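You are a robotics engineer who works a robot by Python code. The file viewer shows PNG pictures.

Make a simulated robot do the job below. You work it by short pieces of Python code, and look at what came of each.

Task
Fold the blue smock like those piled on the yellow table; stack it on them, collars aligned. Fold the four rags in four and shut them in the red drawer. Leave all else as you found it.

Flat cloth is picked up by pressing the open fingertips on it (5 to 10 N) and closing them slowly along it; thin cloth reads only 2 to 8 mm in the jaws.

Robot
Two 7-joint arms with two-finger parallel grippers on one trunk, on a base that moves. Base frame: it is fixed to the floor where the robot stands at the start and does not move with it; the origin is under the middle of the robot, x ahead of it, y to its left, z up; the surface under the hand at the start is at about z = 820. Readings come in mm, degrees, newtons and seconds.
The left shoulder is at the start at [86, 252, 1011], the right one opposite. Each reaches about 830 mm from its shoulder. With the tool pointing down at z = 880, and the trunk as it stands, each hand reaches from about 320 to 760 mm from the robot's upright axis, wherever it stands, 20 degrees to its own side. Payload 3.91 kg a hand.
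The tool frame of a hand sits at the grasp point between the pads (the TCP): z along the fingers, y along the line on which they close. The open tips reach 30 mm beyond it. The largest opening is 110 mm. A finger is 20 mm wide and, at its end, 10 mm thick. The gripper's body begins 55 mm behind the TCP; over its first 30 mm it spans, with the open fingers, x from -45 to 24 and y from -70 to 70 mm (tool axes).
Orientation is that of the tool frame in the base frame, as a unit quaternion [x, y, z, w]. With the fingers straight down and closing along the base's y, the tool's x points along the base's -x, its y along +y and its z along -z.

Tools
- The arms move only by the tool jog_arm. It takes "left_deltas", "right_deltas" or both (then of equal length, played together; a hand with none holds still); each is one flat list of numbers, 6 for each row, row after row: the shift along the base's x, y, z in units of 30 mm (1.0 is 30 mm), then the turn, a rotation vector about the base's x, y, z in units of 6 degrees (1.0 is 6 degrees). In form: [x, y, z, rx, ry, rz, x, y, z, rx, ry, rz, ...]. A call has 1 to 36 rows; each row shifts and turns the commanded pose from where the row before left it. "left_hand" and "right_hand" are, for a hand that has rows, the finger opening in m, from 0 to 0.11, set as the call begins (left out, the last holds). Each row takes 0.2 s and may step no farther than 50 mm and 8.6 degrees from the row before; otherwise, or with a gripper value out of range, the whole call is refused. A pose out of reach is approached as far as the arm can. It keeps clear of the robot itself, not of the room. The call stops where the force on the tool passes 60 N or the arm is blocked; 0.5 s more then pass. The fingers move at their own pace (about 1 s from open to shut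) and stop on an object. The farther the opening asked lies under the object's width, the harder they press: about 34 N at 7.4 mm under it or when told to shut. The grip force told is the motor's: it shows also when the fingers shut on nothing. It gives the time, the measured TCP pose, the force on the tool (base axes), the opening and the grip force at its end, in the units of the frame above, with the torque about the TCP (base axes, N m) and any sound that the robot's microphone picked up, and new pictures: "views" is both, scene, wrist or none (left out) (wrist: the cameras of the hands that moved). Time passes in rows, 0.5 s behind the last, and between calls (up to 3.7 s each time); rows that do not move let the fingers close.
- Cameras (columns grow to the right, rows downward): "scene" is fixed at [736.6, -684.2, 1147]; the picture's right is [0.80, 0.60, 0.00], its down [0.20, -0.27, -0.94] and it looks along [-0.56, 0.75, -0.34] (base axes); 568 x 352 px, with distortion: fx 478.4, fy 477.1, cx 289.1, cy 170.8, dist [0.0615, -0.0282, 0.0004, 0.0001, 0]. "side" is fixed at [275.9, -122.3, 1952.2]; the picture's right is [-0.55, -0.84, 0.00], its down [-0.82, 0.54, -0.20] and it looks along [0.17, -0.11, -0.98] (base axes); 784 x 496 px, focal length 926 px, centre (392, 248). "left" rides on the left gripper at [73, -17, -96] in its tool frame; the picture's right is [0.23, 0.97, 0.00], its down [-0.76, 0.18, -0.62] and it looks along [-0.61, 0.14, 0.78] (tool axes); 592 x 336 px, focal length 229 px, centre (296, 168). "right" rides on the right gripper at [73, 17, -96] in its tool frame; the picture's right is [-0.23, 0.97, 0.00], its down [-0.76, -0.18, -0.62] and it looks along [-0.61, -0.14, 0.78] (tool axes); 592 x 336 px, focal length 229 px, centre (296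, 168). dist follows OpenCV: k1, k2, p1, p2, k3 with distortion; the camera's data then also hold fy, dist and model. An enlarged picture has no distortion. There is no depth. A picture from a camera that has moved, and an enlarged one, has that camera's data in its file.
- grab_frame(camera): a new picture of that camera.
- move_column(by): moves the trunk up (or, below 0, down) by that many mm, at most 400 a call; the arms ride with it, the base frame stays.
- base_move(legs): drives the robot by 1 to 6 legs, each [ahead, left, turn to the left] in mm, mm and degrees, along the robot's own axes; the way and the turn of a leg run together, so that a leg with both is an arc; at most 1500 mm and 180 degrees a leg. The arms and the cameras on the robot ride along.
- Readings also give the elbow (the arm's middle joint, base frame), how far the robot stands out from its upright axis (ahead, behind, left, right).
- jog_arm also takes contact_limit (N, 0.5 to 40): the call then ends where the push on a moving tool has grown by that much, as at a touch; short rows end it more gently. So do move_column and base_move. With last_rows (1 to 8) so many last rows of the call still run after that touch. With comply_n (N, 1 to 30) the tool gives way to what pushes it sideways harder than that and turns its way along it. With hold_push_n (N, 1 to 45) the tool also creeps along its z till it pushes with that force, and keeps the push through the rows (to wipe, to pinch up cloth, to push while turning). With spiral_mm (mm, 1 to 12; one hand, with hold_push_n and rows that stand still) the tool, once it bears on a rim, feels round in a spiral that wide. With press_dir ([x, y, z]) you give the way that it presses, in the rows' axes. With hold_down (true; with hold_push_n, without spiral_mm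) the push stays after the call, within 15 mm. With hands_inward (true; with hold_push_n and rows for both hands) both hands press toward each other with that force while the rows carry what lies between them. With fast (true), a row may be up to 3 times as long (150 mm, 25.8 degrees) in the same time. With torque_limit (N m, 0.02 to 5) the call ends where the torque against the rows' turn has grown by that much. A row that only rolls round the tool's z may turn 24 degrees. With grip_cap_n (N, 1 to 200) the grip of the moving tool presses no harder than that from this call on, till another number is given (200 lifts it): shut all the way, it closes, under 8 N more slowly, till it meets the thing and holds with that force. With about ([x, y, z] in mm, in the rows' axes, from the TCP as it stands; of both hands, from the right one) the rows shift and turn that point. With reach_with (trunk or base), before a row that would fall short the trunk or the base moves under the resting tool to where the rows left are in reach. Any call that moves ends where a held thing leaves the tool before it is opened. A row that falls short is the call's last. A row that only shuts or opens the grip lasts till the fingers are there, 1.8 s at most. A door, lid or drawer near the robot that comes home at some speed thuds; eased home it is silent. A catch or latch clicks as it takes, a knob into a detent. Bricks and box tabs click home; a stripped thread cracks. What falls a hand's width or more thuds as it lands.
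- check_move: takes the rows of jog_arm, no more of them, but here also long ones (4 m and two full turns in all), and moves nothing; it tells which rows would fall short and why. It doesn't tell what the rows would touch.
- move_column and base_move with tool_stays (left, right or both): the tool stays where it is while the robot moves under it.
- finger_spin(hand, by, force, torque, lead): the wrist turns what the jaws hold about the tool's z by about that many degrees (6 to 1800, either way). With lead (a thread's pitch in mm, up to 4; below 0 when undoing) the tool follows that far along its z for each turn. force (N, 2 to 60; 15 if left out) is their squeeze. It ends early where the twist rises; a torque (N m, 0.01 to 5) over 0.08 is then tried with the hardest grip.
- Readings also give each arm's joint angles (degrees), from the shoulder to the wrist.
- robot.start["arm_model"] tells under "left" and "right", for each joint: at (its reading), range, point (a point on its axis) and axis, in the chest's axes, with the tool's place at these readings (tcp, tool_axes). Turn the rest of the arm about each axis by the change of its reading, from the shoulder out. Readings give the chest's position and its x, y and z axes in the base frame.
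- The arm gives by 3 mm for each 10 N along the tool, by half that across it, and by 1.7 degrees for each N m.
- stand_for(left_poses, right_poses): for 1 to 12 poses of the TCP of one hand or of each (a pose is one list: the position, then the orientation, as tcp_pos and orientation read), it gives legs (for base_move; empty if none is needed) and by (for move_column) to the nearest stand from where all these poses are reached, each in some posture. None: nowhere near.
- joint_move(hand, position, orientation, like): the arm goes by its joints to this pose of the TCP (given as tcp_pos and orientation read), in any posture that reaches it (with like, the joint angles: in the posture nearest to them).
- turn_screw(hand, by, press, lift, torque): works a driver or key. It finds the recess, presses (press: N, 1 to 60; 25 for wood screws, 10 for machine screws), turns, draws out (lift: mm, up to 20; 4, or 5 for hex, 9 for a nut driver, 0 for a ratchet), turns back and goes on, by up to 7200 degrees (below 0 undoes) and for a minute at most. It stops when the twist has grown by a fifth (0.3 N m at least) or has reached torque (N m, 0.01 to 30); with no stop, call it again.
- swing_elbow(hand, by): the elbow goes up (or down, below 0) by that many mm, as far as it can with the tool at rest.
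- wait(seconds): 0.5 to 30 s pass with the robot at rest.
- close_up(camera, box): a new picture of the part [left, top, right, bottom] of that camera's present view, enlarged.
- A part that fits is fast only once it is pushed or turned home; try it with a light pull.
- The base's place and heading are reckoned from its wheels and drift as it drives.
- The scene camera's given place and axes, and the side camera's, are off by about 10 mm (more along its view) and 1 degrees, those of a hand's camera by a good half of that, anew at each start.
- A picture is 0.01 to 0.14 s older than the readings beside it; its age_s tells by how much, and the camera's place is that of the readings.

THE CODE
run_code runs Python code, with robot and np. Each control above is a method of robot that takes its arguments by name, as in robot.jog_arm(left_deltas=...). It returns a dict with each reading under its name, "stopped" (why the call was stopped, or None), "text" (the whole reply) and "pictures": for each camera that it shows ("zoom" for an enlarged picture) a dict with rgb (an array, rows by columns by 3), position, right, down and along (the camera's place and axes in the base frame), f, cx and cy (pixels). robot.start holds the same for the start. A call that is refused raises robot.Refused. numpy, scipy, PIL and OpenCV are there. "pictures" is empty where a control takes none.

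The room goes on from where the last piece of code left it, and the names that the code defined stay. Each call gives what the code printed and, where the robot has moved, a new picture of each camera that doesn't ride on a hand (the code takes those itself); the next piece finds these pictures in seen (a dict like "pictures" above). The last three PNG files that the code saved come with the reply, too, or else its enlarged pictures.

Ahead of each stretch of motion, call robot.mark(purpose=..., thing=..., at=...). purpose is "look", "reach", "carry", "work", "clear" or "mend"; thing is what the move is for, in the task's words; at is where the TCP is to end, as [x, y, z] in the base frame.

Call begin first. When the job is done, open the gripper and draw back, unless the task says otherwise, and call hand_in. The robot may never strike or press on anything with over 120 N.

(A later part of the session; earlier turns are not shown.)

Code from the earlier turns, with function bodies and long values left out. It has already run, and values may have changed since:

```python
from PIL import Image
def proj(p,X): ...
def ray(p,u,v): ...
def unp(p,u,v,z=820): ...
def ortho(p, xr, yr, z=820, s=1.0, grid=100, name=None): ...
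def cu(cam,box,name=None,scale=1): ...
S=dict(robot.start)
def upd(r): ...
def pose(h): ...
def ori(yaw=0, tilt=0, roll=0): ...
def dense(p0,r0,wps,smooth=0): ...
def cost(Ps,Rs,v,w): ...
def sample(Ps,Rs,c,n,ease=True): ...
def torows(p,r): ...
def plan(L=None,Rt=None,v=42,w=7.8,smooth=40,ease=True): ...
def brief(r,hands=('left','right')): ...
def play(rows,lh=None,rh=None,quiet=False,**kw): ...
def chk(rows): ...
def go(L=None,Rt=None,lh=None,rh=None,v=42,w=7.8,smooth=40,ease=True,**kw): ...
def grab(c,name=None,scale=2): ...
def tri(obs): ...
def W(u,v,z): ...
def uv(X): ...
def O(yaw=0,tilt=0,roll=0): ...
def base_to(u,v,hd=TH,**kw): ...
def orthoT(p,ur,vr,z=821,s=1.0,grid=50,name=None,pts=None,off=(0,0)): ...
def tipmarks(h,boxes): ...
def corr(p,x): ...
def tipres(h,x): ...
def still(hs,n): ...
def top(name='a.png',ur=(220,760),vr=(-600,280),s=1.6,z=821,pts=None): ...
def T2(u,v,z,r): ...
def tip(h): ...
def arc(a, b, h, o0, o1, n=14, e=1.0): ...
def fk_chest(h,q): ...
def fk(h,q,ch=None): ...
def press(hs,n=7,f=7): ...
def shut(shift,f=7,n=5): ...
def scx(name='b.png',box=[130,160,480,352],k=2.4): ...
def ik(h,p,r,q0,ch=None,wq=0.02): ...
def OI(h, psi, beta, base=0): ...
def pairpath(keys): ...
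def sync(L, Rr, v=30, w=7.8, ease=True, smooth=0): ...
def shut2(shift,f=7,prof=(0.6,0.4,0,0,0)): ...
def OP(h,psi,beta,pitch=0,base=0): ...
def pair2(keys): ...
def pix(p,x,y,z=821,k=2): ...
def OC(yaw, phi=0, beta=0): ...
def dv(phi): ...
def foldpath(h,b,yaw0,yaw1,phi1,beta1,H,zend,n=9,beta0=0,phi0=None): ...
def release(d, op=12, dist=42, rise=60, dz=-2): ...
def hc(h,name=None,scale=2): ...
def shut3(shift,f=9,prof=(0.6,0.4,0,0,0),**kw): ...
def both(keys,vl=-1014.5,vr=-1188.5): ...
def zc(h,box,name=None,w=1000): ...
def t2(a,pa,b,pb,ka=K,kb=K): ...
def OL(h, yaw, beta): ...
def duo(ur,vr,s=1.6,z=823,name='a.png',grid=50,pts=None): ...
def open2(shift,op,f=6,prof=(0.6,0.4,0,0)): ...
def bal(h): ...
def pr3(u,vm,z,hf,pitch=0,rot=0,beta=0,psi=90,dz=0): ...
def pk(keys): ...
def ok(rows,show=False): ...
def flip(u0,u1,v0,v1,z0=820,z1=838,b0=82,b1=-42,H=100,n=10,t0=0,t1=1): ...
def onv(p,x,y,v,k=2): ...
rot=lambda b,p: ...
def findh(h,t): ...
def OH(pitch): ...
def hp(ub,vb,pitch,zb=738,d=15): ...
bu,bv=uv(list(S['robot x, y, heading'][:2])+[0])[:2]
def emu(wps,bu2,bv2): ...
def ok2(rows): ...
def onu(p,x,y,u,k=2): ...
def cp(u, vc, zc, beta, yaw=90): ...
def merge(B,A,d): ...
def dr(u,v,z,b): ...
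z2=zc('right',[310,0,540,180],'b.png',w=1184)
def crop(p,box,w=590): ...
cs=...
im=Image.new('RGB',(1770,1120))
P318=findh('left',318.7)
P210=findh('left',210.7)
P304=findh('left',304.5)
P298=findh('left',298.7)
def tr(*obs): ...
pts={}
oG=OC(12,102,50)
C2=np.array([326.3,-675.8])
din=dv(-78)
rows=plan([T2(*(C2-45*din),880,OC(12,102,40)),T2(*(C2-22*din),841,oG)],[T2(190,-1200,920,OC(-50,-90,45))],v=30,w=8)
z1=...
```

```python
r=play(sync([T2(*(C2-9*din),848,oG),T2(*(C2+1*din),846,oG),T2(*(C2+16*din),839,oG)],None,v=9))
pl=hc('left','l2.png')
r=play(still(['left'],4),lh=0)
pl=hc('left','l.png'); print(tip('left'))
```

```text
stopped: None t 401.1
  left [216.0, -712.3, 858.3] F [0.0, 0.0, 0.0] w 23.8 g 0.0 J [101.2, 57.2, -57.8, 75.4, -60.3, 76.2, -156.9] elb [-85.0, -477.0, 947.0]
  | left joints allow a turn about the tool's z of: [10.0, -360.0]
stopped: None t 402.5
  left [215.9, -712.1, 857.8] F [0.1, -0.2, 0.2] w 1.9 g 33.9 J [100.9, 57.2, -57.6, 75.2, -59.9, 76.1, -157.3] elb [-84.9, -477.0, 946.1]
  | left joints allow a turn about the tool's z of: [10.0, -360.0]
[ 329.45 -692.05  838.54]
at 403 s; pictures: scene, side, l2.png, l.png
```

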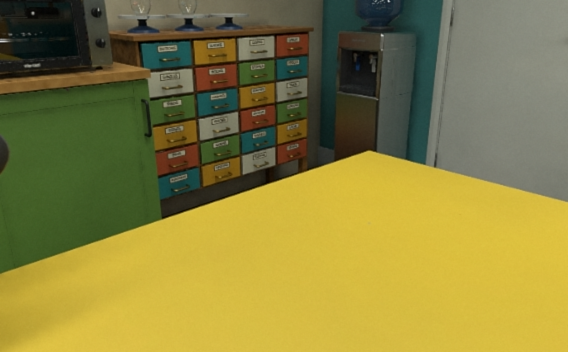

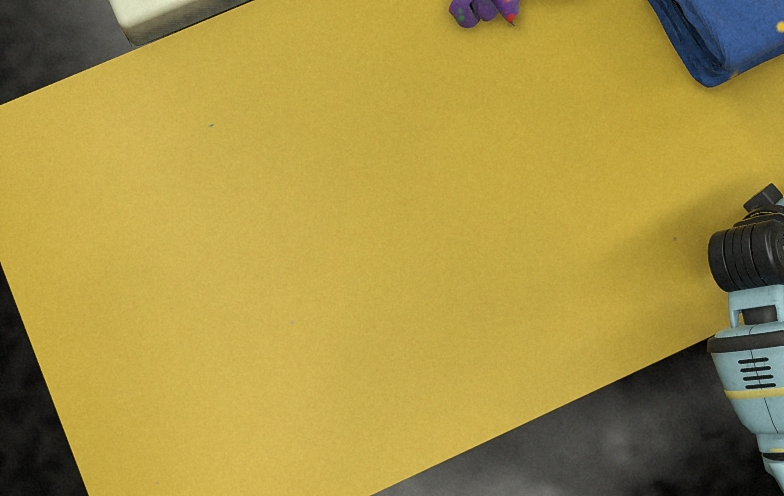

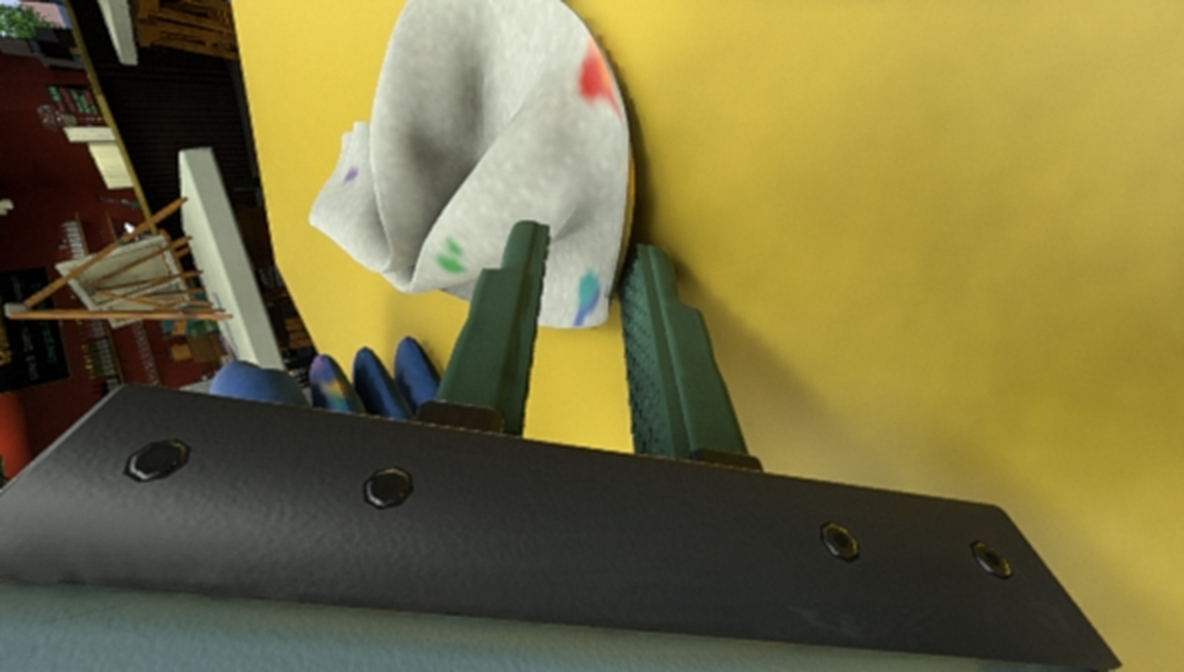

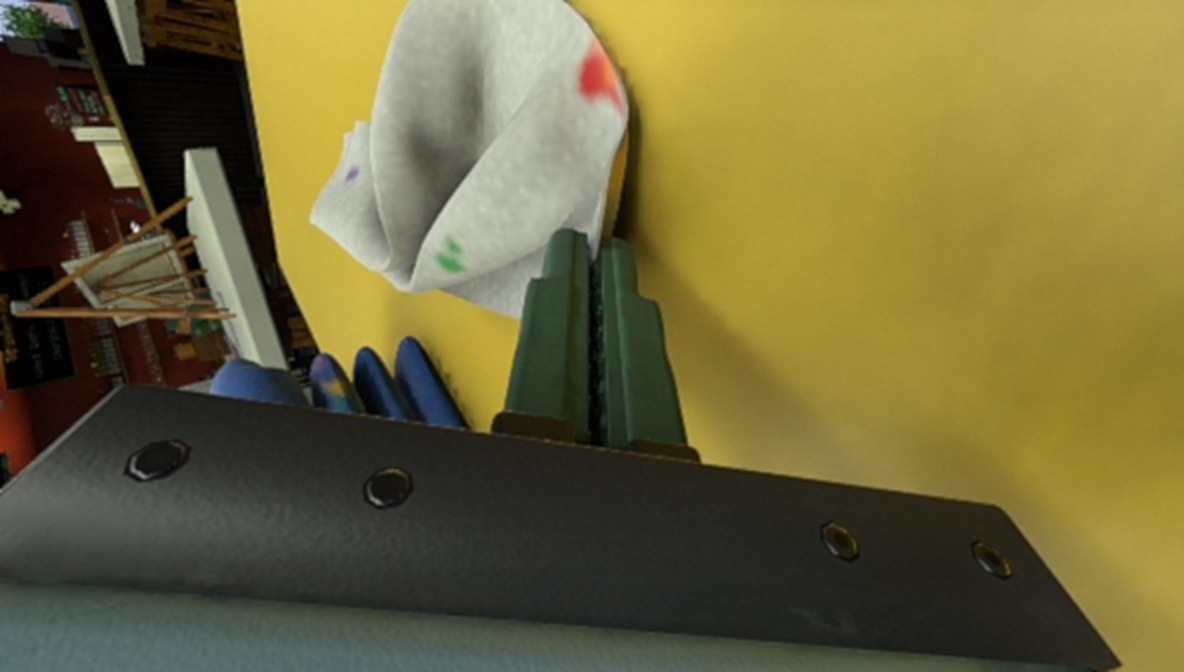

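```python
print(uv(tip('left')),uv(tip('right')))
```

```text
[ 433.66 -631.99  838.54] [  375.45 -1155.1    919.45]
at 403 s; pictures: none, as the robot has not moved
```

```python
print(tip('left'),tip('right'),bu,bv)
pl=hc('left','a.png'); pr=hc('right','b.png')
p=grab('scene'); Image.fromarray(p['rgb']).resize((1136,704),Image.LANCZOS).save('c.png')
```

```text
[ 329.45 -692.05  838.54] [  190.13 -1199.61   919.45] -114.8393072004556 -959.9838194062021
at 403 s; pictures: a.png, b.png, c.png
```

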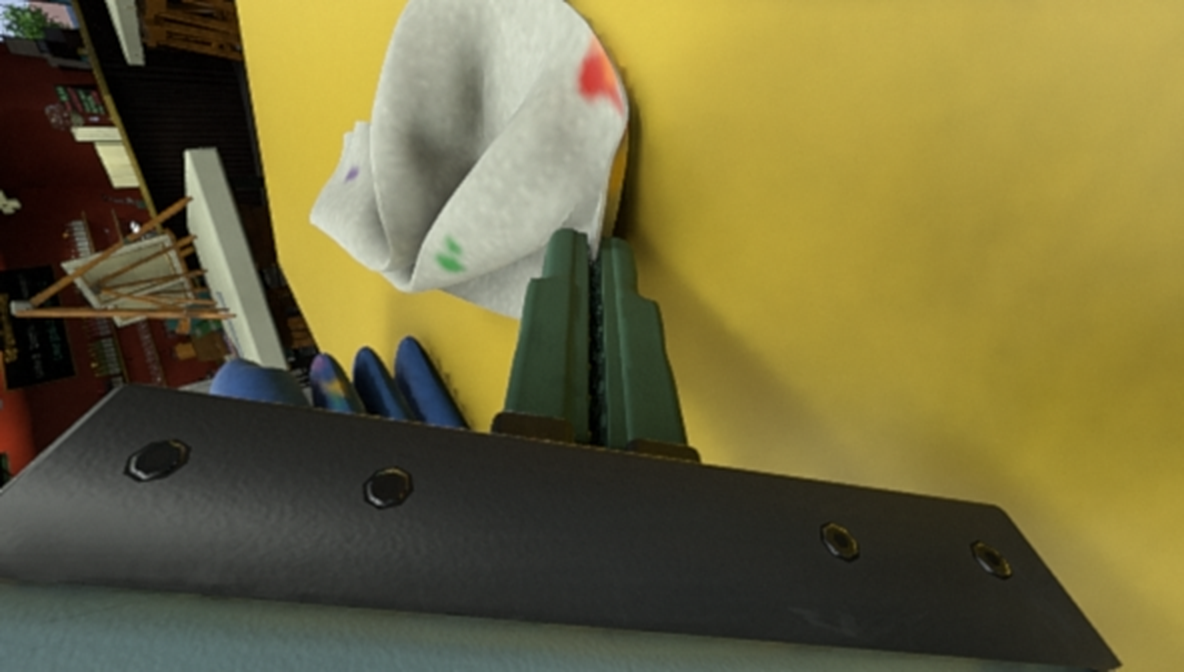

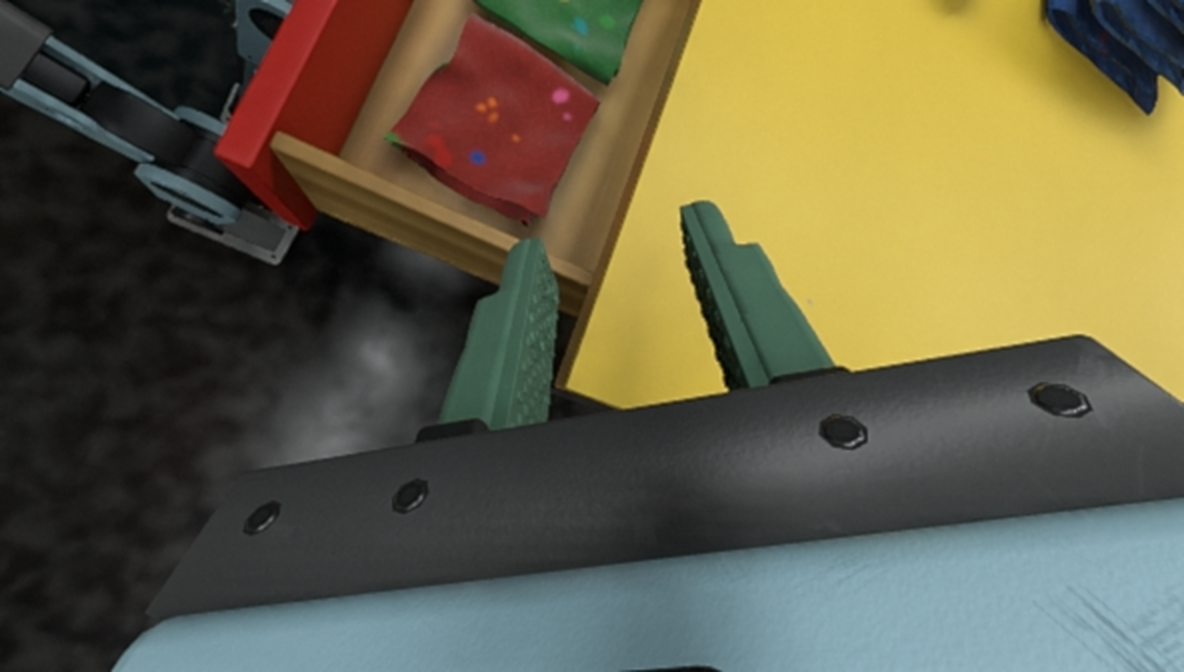

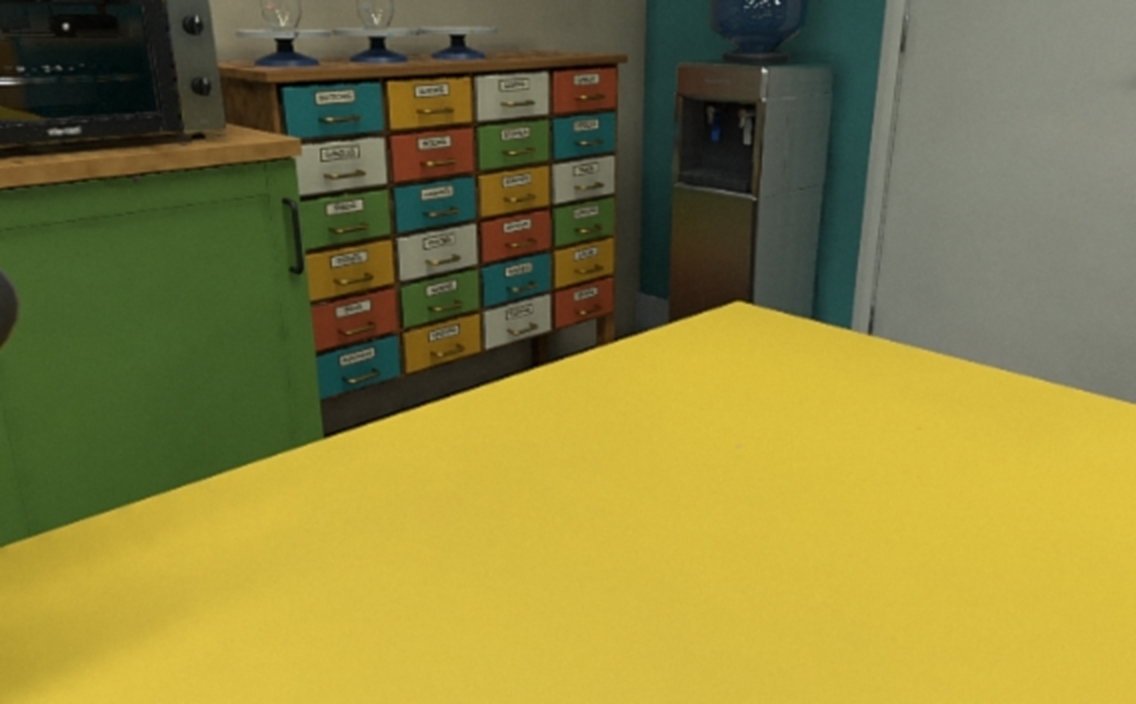

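```python
Lw=[T2(322,-712,900,OC(22,100,50)),T2(290,-800,1030,OC(55,95,48)),T2(235,-930,1150,OC(82,91,45)),T2(205,-992,1185,OI('left',90,45))]
Rw=[T2(200,-1170,975,OC(-90,-90,72))]
A=plan(L=Lw,v=34,w=7)['left']; B=plan(Rt=Rw,v=20,w=5)['right']
rows=merge(A,B,max(0,len(A)-len(B)-2)); print(len(A),len(B)); print(ok2(rows))
```

```text
16 11
OK
at 403 s; pictures: scene, side
```

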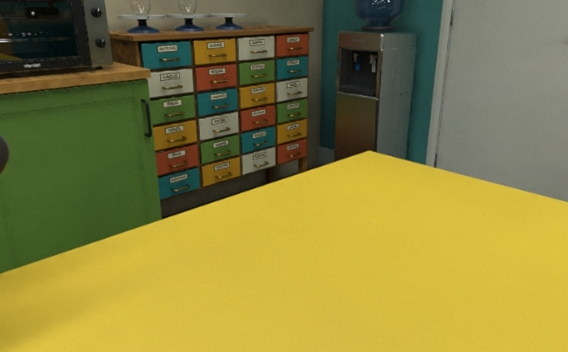

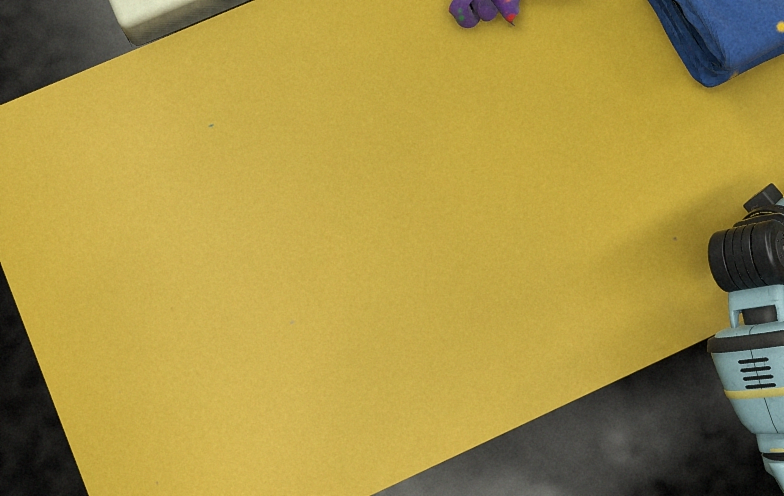

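```python
robot.mark(purpose='carry',thing='grey rag',at=[float(x) for x in Lw[-1][0]])
r=play(rows,rh=44)
pl=hc('left','a.png'); pr=hc('right','b.png')
print(tip('left'),tip('right'))
```

```text
stopped: None t 406.1
  left [50.5, -991.0, 1206.6] F [0.2, -0.1, -0.4] w 1.9 g 34.2 J [150.6, 26.9, -68.8, 80.4, -51.2, 82.6, -20.9] elb [-25.2, -629.2, 1158.3]
  right [9.7, -1215.7, 984.6] F [0.2, 1.8, -0.2] w 43.8 g 0.1 J [104.4, 66.3, -59.4, 108.8, -35.2, 58.7, -60.6] elb [-291.0, -1521.9, 972.9]
  | left joints allow a turn about the tool's z of: [160.0, -200.0] | right joints allow a turn about the tool's z of: [270.0, -130.0]
[ 204.9  -992.13 1185.4 ] [  199.73 -1170.66   975.4 ]
at 409 s; pictures: scene, side, a.png, b.png
```

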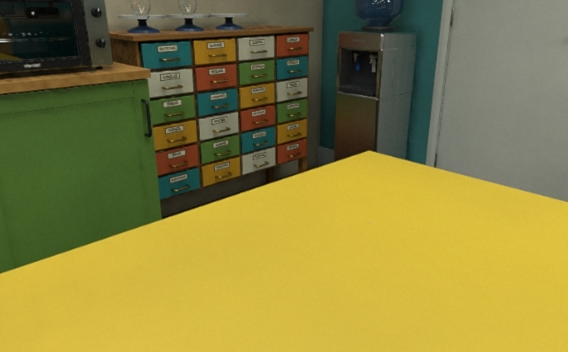

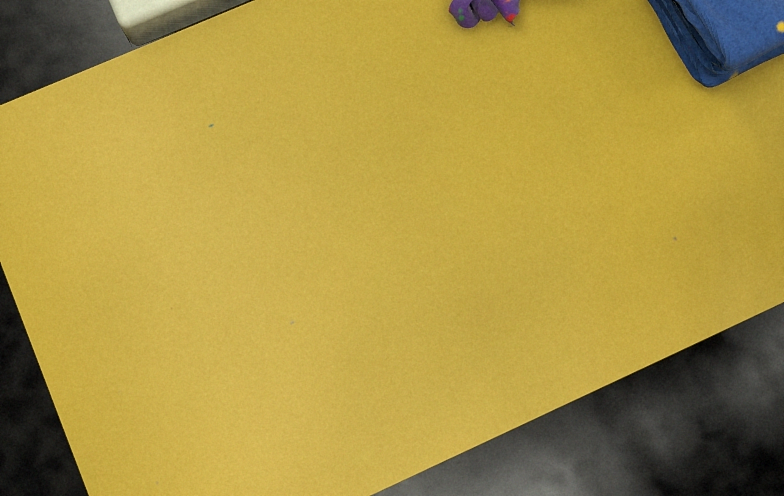

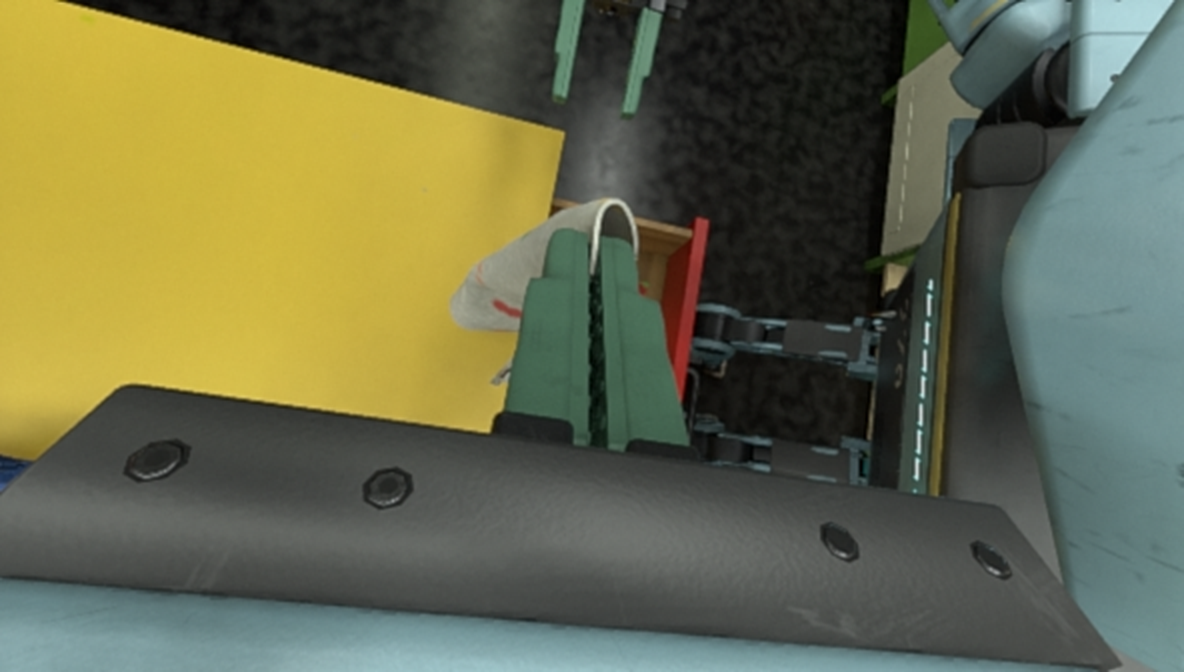

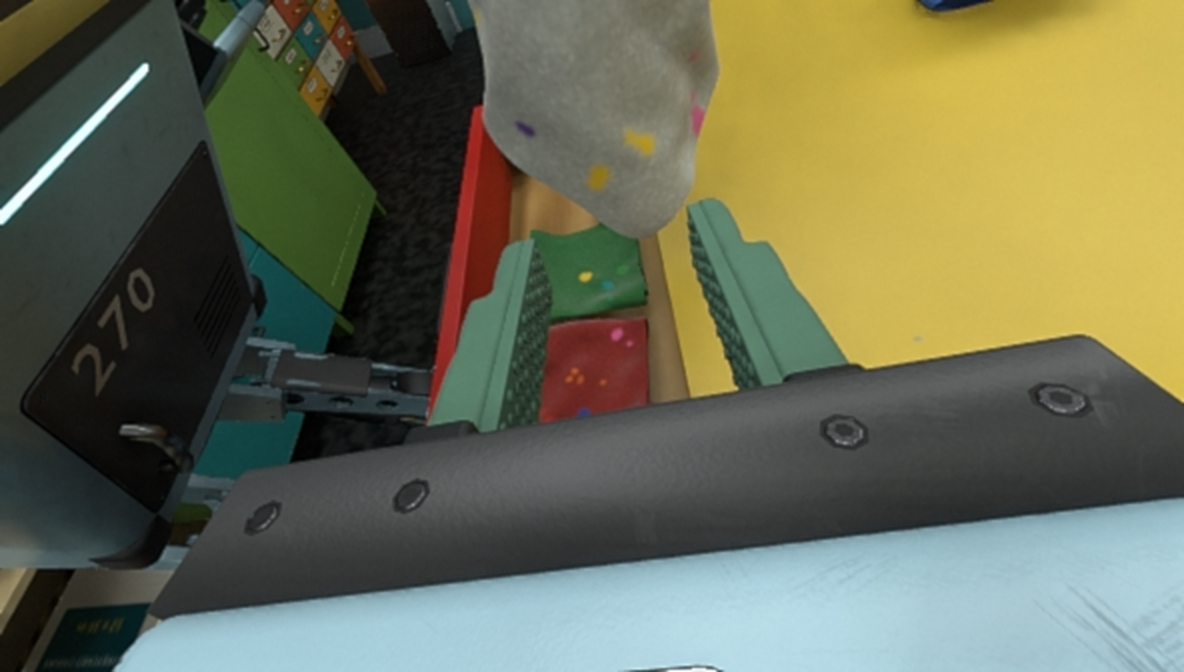

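```python
za=zc('right',[200,0,400,140],'a.png'); zb=zc('left',[200,80,380,220],'b.png')
print(uv(pr['position']),uv(pl['position']))
for x,y in [(485,110),(650,238),(718,70),(525,128),(698,120),(478,10)]:
    print((x,y),onv(pr,x,y,-1000),onv(pr,x,y,-960))
```

```text
[  209.3  -1268.76  1076.68] [ 219.08 -954.35 1316.46]
(485, 110) [  131.5 -1000.    937.6] [ 119.9 -960.   916.9]
(650, 238) [  214.1 -1000.    802.3] [ 214.8 -960.   761.5]
(718, 70) [  269.2 -1000.    923.6] [ 278.1 -960.   900.8]
(525, 128) [  150.3 -1000.    920.2] [ 141.5 -960.   896.9]
(698, 120) [  256.6 -1000.    895.5] [ 263.6 -960.   868.5]
(478, 10) [  149.8 -1000.    986.7] [ 140.9 -960.   973.3]
at 412 s; pictures: a.png, b.png
```

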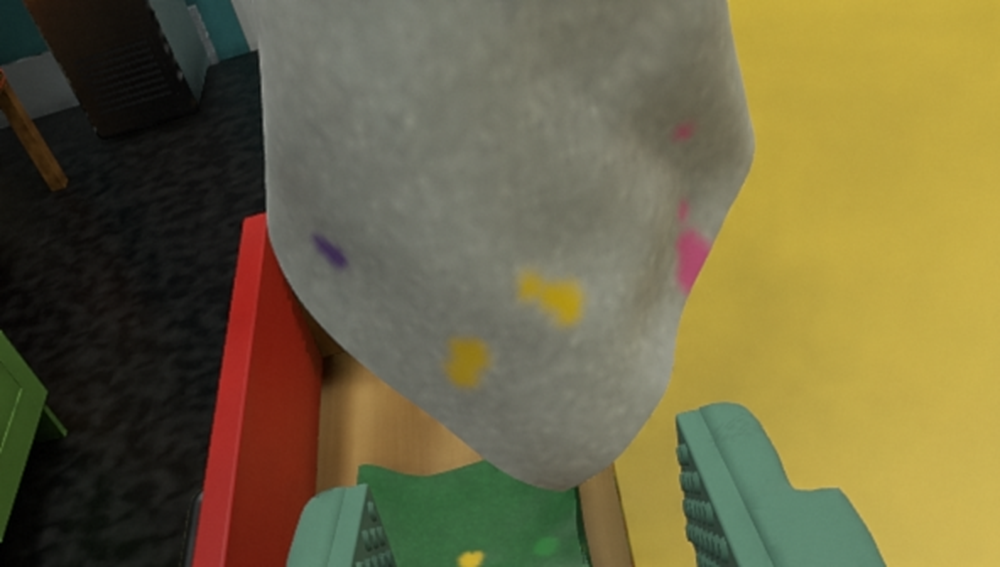

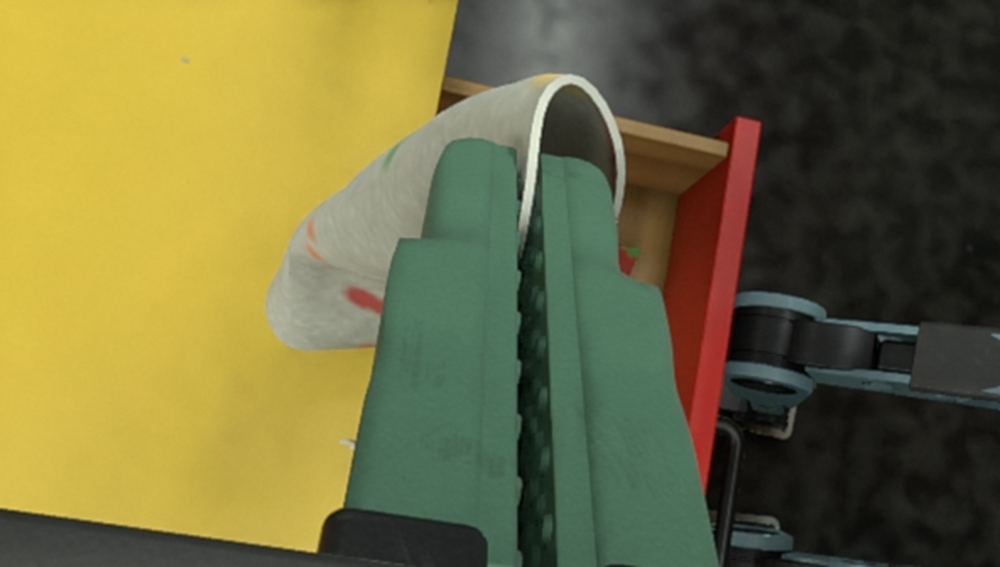

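```python
print(onv(pl,497,378,-940),pix(pl,497,378,950))
for u,v,z,yaw,phi,b in [(150,-960,1130,135,0,0),(150,-960,1160,135,0,0),(170,-940,1170,135,200,15),(190,-940,1175,140,215,25),(190,-900,1175,140,225,25)]:
    rows=plan(L=[T2(u,v,z,OC(yaw,phi,b))],v=20,w=6)
    print(u,v,z,yaw,phi,b,ok2(rows))
```

```text
[ -251.8  -940.  11760. ] [ 235.6  -954.86]
150 -960 1130 135 0 0 left hand would fall short: row 8, 9, 10, 11, 12 (row 8: the arm would meet the robot's body; short by 6.0 mm and 5.0 degrees; the last pose is in reach with the trunk mo
150 -960 1160 135 0 0 left hand would fall short: row 9, 10, 11 (row 9: the arm would meet the robot's body; short by 5.0 mm and 6.0 degrees; the last pose is in reach with the trunk moved by 
170 -940 1170 135 200 15 left hand would fall short: row 10, 11, 12 (row 10: the arm would meet the robot's body; short by 5.0 mm and 6.0 degrees; the last pose is in reach with the trunk moved b
190 -940 1175 140 215 25 left hand would fall short: row 11, 12, 13 (row 11: the arm would meet the robot's body; short by 3.0 mm and 6.0 degrees; the last pose is in reach with the trunk moved b
190 -900 1175 140 225 25 left hand would fall short: row 13 (row 13: joint 1, 6 at its end (1 is at the shoulder); short by 5.0 mm and 5.0 degrees; the last pose is in reach with the trunk moved
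at 412 s; pictures: scene, side
```

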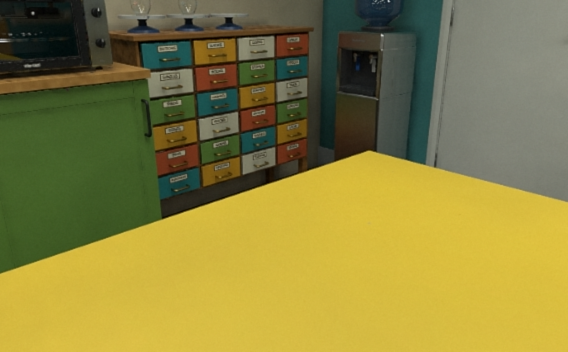

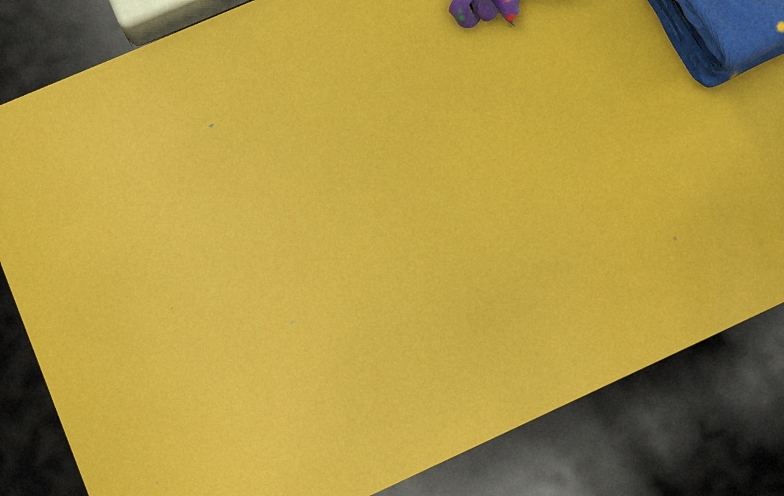

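```python
for u,v,z,yaw,phi,b in [(140,-930,1100,135,0,0),(140,-900,1100,135,0,0),(140,-900,1100,150,180,20),(150,-930,1110,160,180,25),(200,-920,1175,170,185,35),(200,-920,1175,180,190,40),(200,-920,1175,190,200,40),(230,-900,1175,200,205,45)]:
    rows=plan(L=[T2(u,v,z,OC(yaw,phi,b))],v=20,w=7)
    a={h+'_deltas':[float(round(x,5)) for x in vv[:36].ravel()] for h,vv in rows.items()}
    print(u,v,z,yaw,phi,b,len(rows['left']),robot.check_move(**a)['text'][:300])
print({k:S[k] for k in S if 'chest' in k or 'trunk' in k})
```

```text
140 -930 1100 135 0 0 10 left hand would fall short: row 10 (row 10: the arm would meet the robot's body; short by 5.0 mm and 3.0 degrees; the last pose is in reach with the trunk moved by 50.0 mm; with reach_with the robot looks for a place from which the rows are in reach)
140 -900 1100 135 0 0 10 every row is in reach
140 -900 1100 150 180 20 11 every row is in reach
150 -930 1110 160 180 25 12 left hand would fall short: row 8, 9, 10, 11, 12 (row 8: the arm would meet the robot's body; short by 4.0 mm and 3.0 degrees; the last pose is in reach with the trunk moved by 150.0 mm; with reach_with the robot looks for a place from which the rows are in reach)
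200 -920 1175 170 185 35 14 left hand would fall short: row 13, 14 (row 13: the arm would meet the robot's body; short by 4.0 mm and 6.0 degrees; the last pose is in reach with the trunk moved by -50.0 mm; with reach_with the robot looks for a place from which the rows are in reach)
200 -920 1175 180 190 40 15 left hand would fall short: row 12, 13, 14, 15 (row 12: the arm would meet the robot's body; short by 4.0 mm and 7.0 degrees; the last pose is in reach with the trunk moved by 150.0 mm; with reach_with the robot looks for a place from which the rows are in reach)
200 -920 1175 190 200 40 16 left hand would fall short: row 11, 12, 13, 14, 15, 16 (row 11: the arm would meet the robot's body; short by 3.0 mm and 6.0 degrees; the last pose is in reach with the trunk moved by 150.0 mm; with reach_with the robot looks for a place from which the rows are in reach)
230 -900 1175 200 205 45 17 every row is in reach
{'trunk travel left (down, up)': [-274.0, 240.0], 'chest position': [-371.7, -955.6, 1025.5], 'chest axes': [[0.8091, -0.1293, -0.5732], [0.1578, 0.9875, 0.0], [0.5661, -0.0905, 0.8194]]}
at 412 s; pictures: scene, side
```

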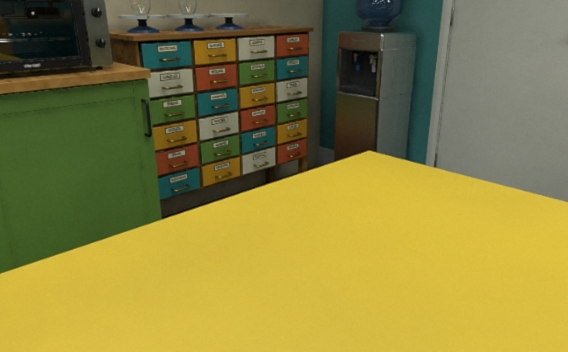

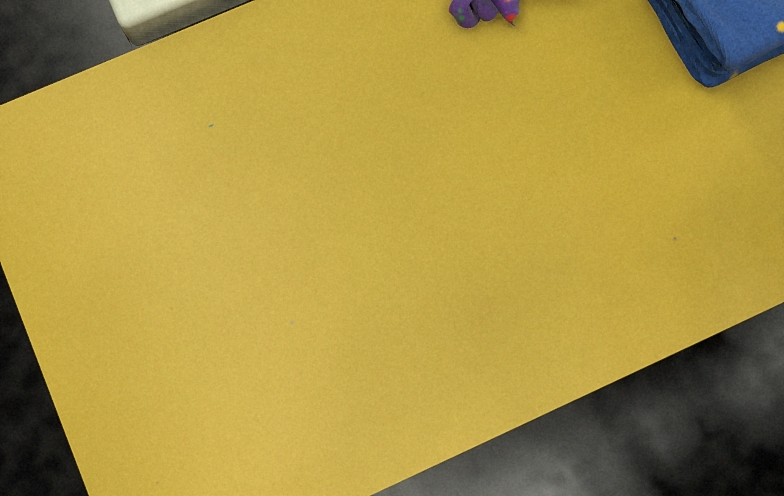

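```python
Lw=[T2(160,-945,1160,OC(112,95,22)),T2(140,-900,1100,OC(135,0,0))]
rows=plan(L=Lw,v=20,w=6); print(ok2(rows))
if ok(rows):
    robot.mark(purpose='work',thing='grey rag',at=[float(x) for x in Lw[-1][0]])
    r=play(rows)
    pl=hc('left','a.png'); pr=hc('right','b.png')
    print(tip('left'),tip('right'))
```

```text
OK
stopped: None t 415.5
  left [-2.8, -910.1, 1129.5] F [-0.1, -0.4, -0.3] w 1.9 g 34.2 J [164.2, 26.5, -86.5, 93.9, -52.3, 107.0, 29.5] elb [-60.1, -626.9, 1212.9]
  | left joints allow a turn about the tool's z of: [50.0, -140.0]
[ 139.64 -899.22 1099.5 ] [  199.63 -1170.68   975.4 ]
at 418 s; pictures: scene, side, a.png, b.png
```

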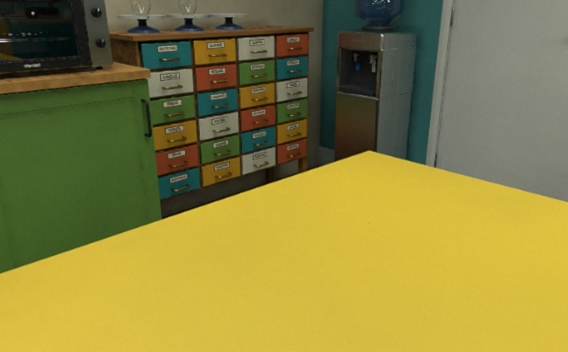

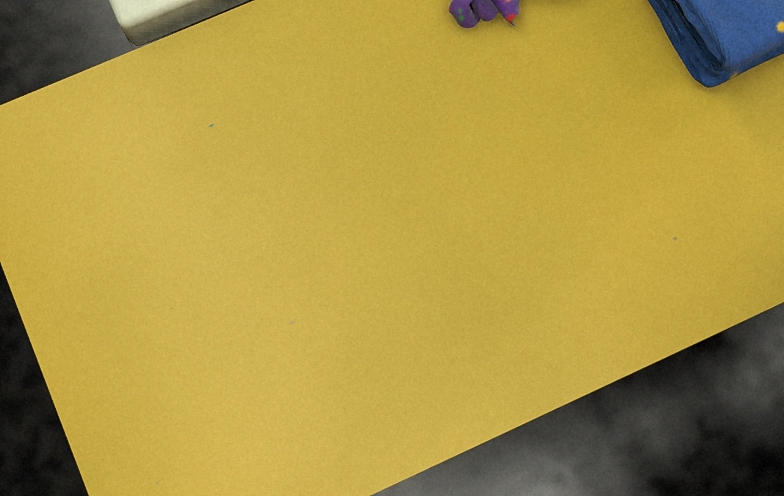

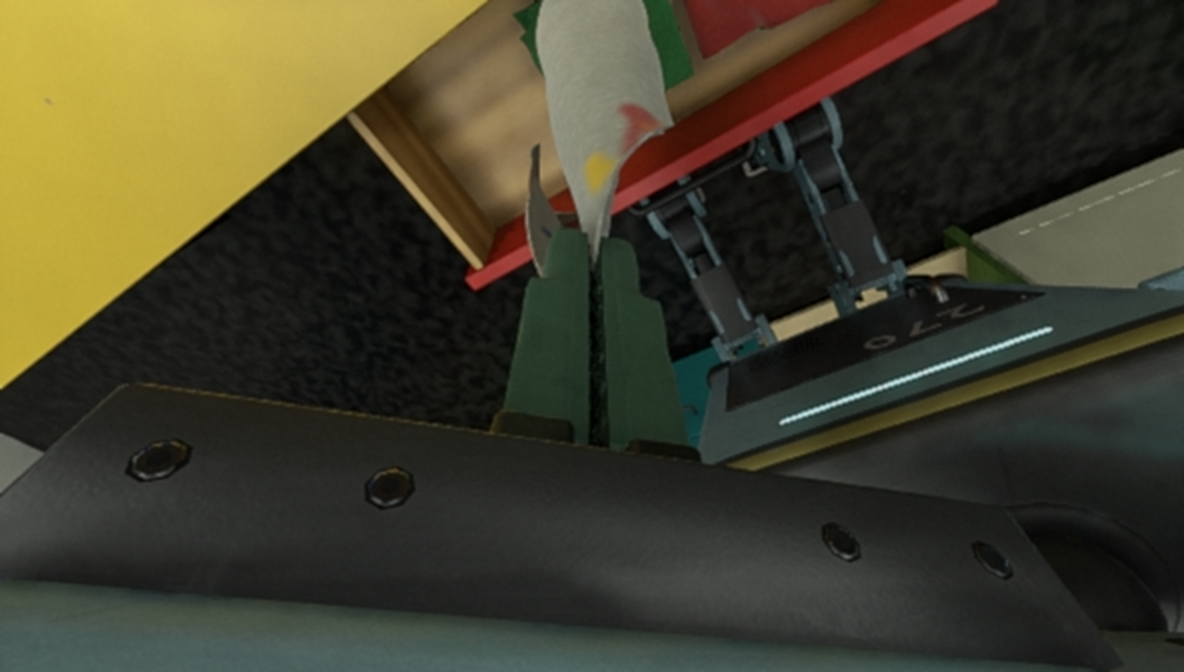

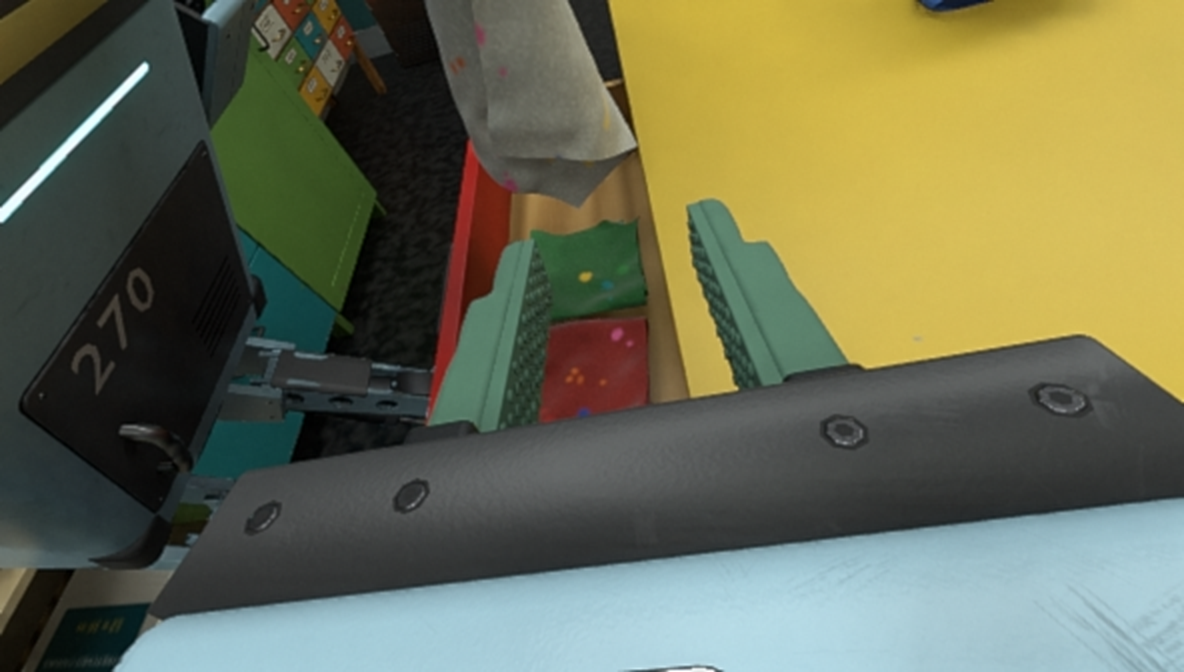

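```python
za=zc('right',[190,0,340,115],'a.png'); zb=zc('left',[230,0,380,150],'b.png',w=800)
print(uv(pr['position']),uv(pl['position']))
```

```text
[  209.3  -1268.76  1076.68] [ 197.43 -936.24 1218.37]
at 422 s; pictures: a.png, b.png
```

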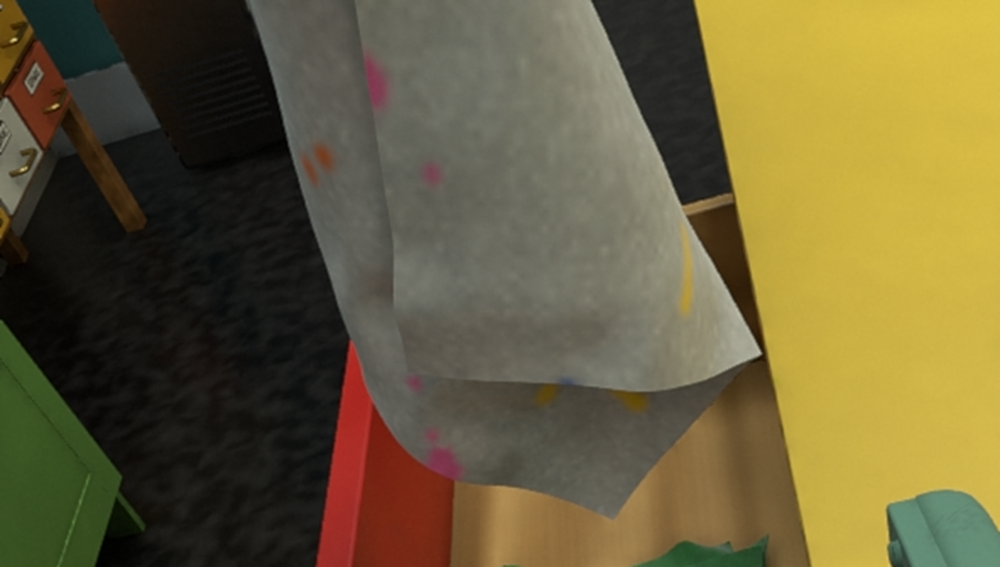

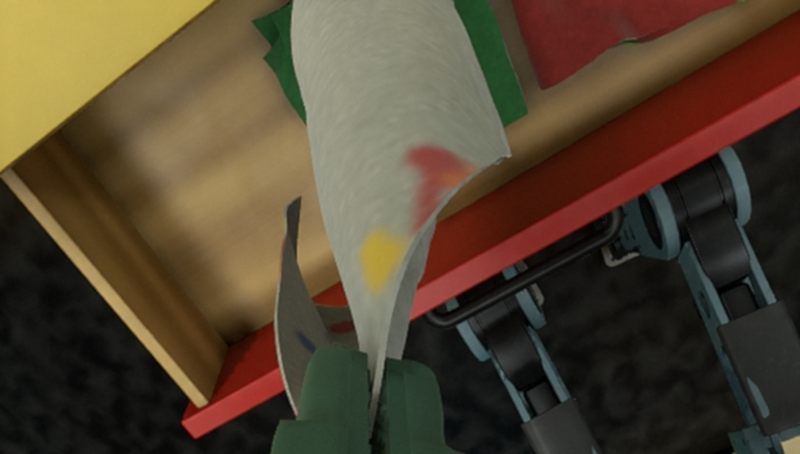

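```python
kb=800/592; print(zb['rgb'].shape,za['rgb'].shape)
kb=800/zb['rgb'].shape[1]; ka=1000/za['rgb'].shape[1]
for pb in [(510,156),(436,222),(298,197)]:
    print(pb,t2(za,(405,373),zb,pb,ka,kb))
g=tip('left')
for v in range(-1000,-860,20):
    X=onv(za,405,373,v,ka); print(X,np.linalg.norm(X-g).round(), (proj(zb,W(*X))*kb).round())
for nm,pa in [('pink',(372,80)),('mid',(393,290)),('fold',(760,353)),('bot',(612,518)),('low',(650,390))]:
    print(nm,[tuple(onv(za,*pa,v,ka)) for v in(-980,-940,-900)])
```

```text
(336, 592, 3) (336, 592, 3)
(510, 156) (array([ 106.7, -949.9,  880.5]), 2.9)
(436, 222) (array([  92.1, -906.3,  853.7]), 4.4)
(298, 197) (array([ 104.9, -852.7,  821.3]), 53.0)
[  124.  -1000.    911.1] 214.0 [624.  50.]
[ 117.7 -980.   898.7] 218.0 [572.  94.]
[ 111.4 -960.   886.4] 223.0 [527. 133.]
[ 105.  -940.   874.1] 232.0 [488. 166.]
[  98.7 -920.   861.7] 242.0 [453. 196.]
[  92.3 -900.   849.4] 255.0 [422. 222.]
[  86.  -880.   837.1] 269.0 [394. 246.]
pink [(np.float64(140.7), np.float64(-980.0), np.float64(969.9)), (np.float64(131.2), np.float64(-940.0), np.float64(955.1)), (np.float64(121.7), np.float64(-900.0), np.float64(940.4))]
mid [(np.float64(124.6), np.float64(-980.0), np.float64(922.3)), (np.float64(112.9), np.float64(-940.0), np.float64(901.0)), (np.float64(101.1), np.float64(-900.0), np.float64(879.6))]
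fold [(np.float64(216.1), np.float64(-980.0), np.float64(876.8)), (np.float64(217.0), np.float64(-940.0), np.float64(849.1)), (np.float64(217.9), np.float64(-900.0), np.float64(821.4))]
bot [(np.float64(160.1), np.float64(-980.0), np.float64(831.2)), (np.float64(153.3), np.float64(-940.0), np.float64(797.2)), (np.float64(146.5), np.float64(-900.0), np.float64(763.2))]
low [(np.float64(183.1), np.float64(-980.0), np.float64(873.9)), (np.float64(179.4), np.float64(-940.0), np.float64(845.8)), (np.float64(175.8), np.float64(-900.0), np.float64(817.7))]
at 422 s; pictures: none, as the robot has not moved
```

```python
print(pix(zb,420,290,870,kb),pix(zb,298,197,870,kb))
def OA(az,beta): return OC(az-180,az-180,beta)   # level-ish right hand pointing to azimuth az, camera on top
print(uv(OA(55,85).apply([0,0,1])),uv(OA(55,85).apply([1,0,0])))
ax=tip('left')[:2]; C1=np.array([105,-944.])
for rot,az in [(50,45),(60,55),(70,65),(80,75)]:
    a=np.radians(rot); M=np.array([[np.cos(a),-np.sin(a)],[np.sin(a),np.cos(a)]]); c=ax+M@(C1-ax)
    pre=c-dv(az)*55; fin=c+dv(az)*18
    rows=plan(L=[T2(140,-900,1100,OC(135+rot,0,0))],Rt=[T2(*pre,892,OA(az,84)),T2(*fin,890,OA(az,84))],v=30,w=7,smooth=10)
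    print(rot,az,c.round(),ok2(rows))
```

```text
[  69.37 -884.8 ] [ 139.13 -857.91]
[ 0.57  0.82 -0.09] [0.05 0.07 1.  ]
50 45 [ 152. -955.] right hand would fall short: row 6, 7, 8, 9 (row 6: joint 4 at its end (1 is at the shoulder); short by 12.0 mm and 2.0 degrees; another posture of the arm reaches the la
60 55 [ 161. -952.] right hand would fall short: row 7, 8 (row 7: joint 4 at its end (1 is at the shoulder); short by 10.0 mm and 2.0 degrees; another posture of the arm reaches the last pos
70 65 [ 170. -947.] OK
80 75 [ 178. -941.] OK
at 422 s; pictures: scene, side
```

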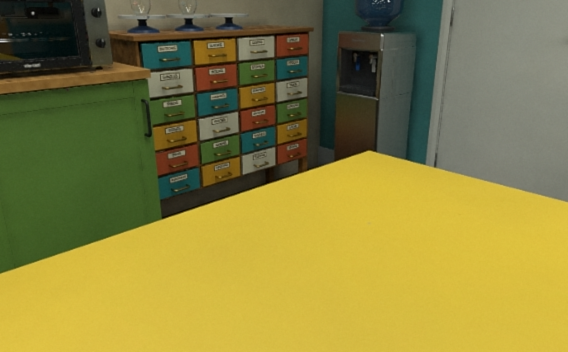

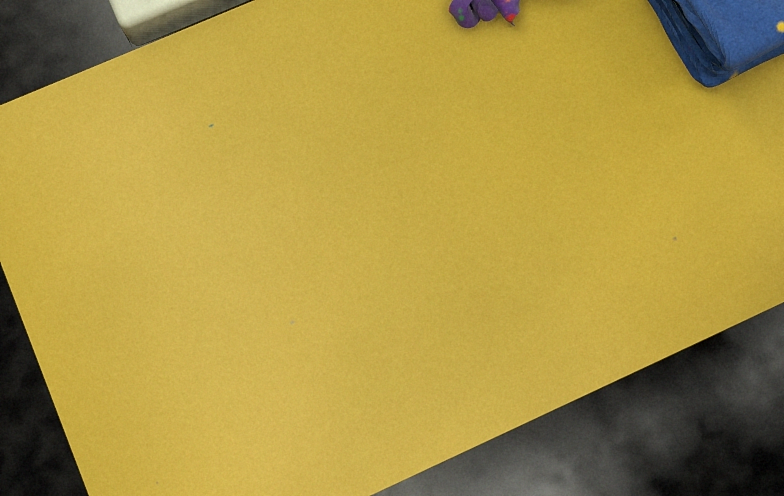

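```python
rot,az=70,65; c=np.array([170,-947.]); pre=c-dv(az)*58
Rw=[T2(*pre,894,OA(az,84))]
rows=plan(L=[T2(140,-900,1100,OC(135+rot,0,0))],Rt=Rw,v=24,w=6.5,smooth=10)
if ok(rows):
    robot.mark(purpose='reach',thing='grey rag',at=[float(x) for x in Rw[-1][0]])
    r=play(rows)
    pl=hc('left','a.png'); pr=hc('right','b.png')
    print(tip('left'),tip('right'))
```

```text
stopped: None t 424.8
  left [-2.4, -911.4, 1129.5] F [0.0, -0.3, -0.2] w 1.9 g 33.8 J [166.2, 26.5, -89.1, 93.7, -50.9, 105.4, 98.0] elb [-66.1, -626.0, 1218.9]
  right [-28.5, -1035.7, 897.0] F [-1.3, 2.5, -1.0] w 43.8 g 0.0 J [74.2, 47.5, -57.2, 139.5, -146.3, 27.1, 27.2] elb [-267.1, -1458.9, 834.9]
  | left joints allow a turn about the tool's z of: [120.0, -70.0] | right joints allow a turn about the tool's z of: [200.0, -220.0]
[ 140.22 -900.61 1099.5 ] [  146.48 -1000.37   893.8 ]
at 427 s; pictures: scene, side, a.png, b.png
```

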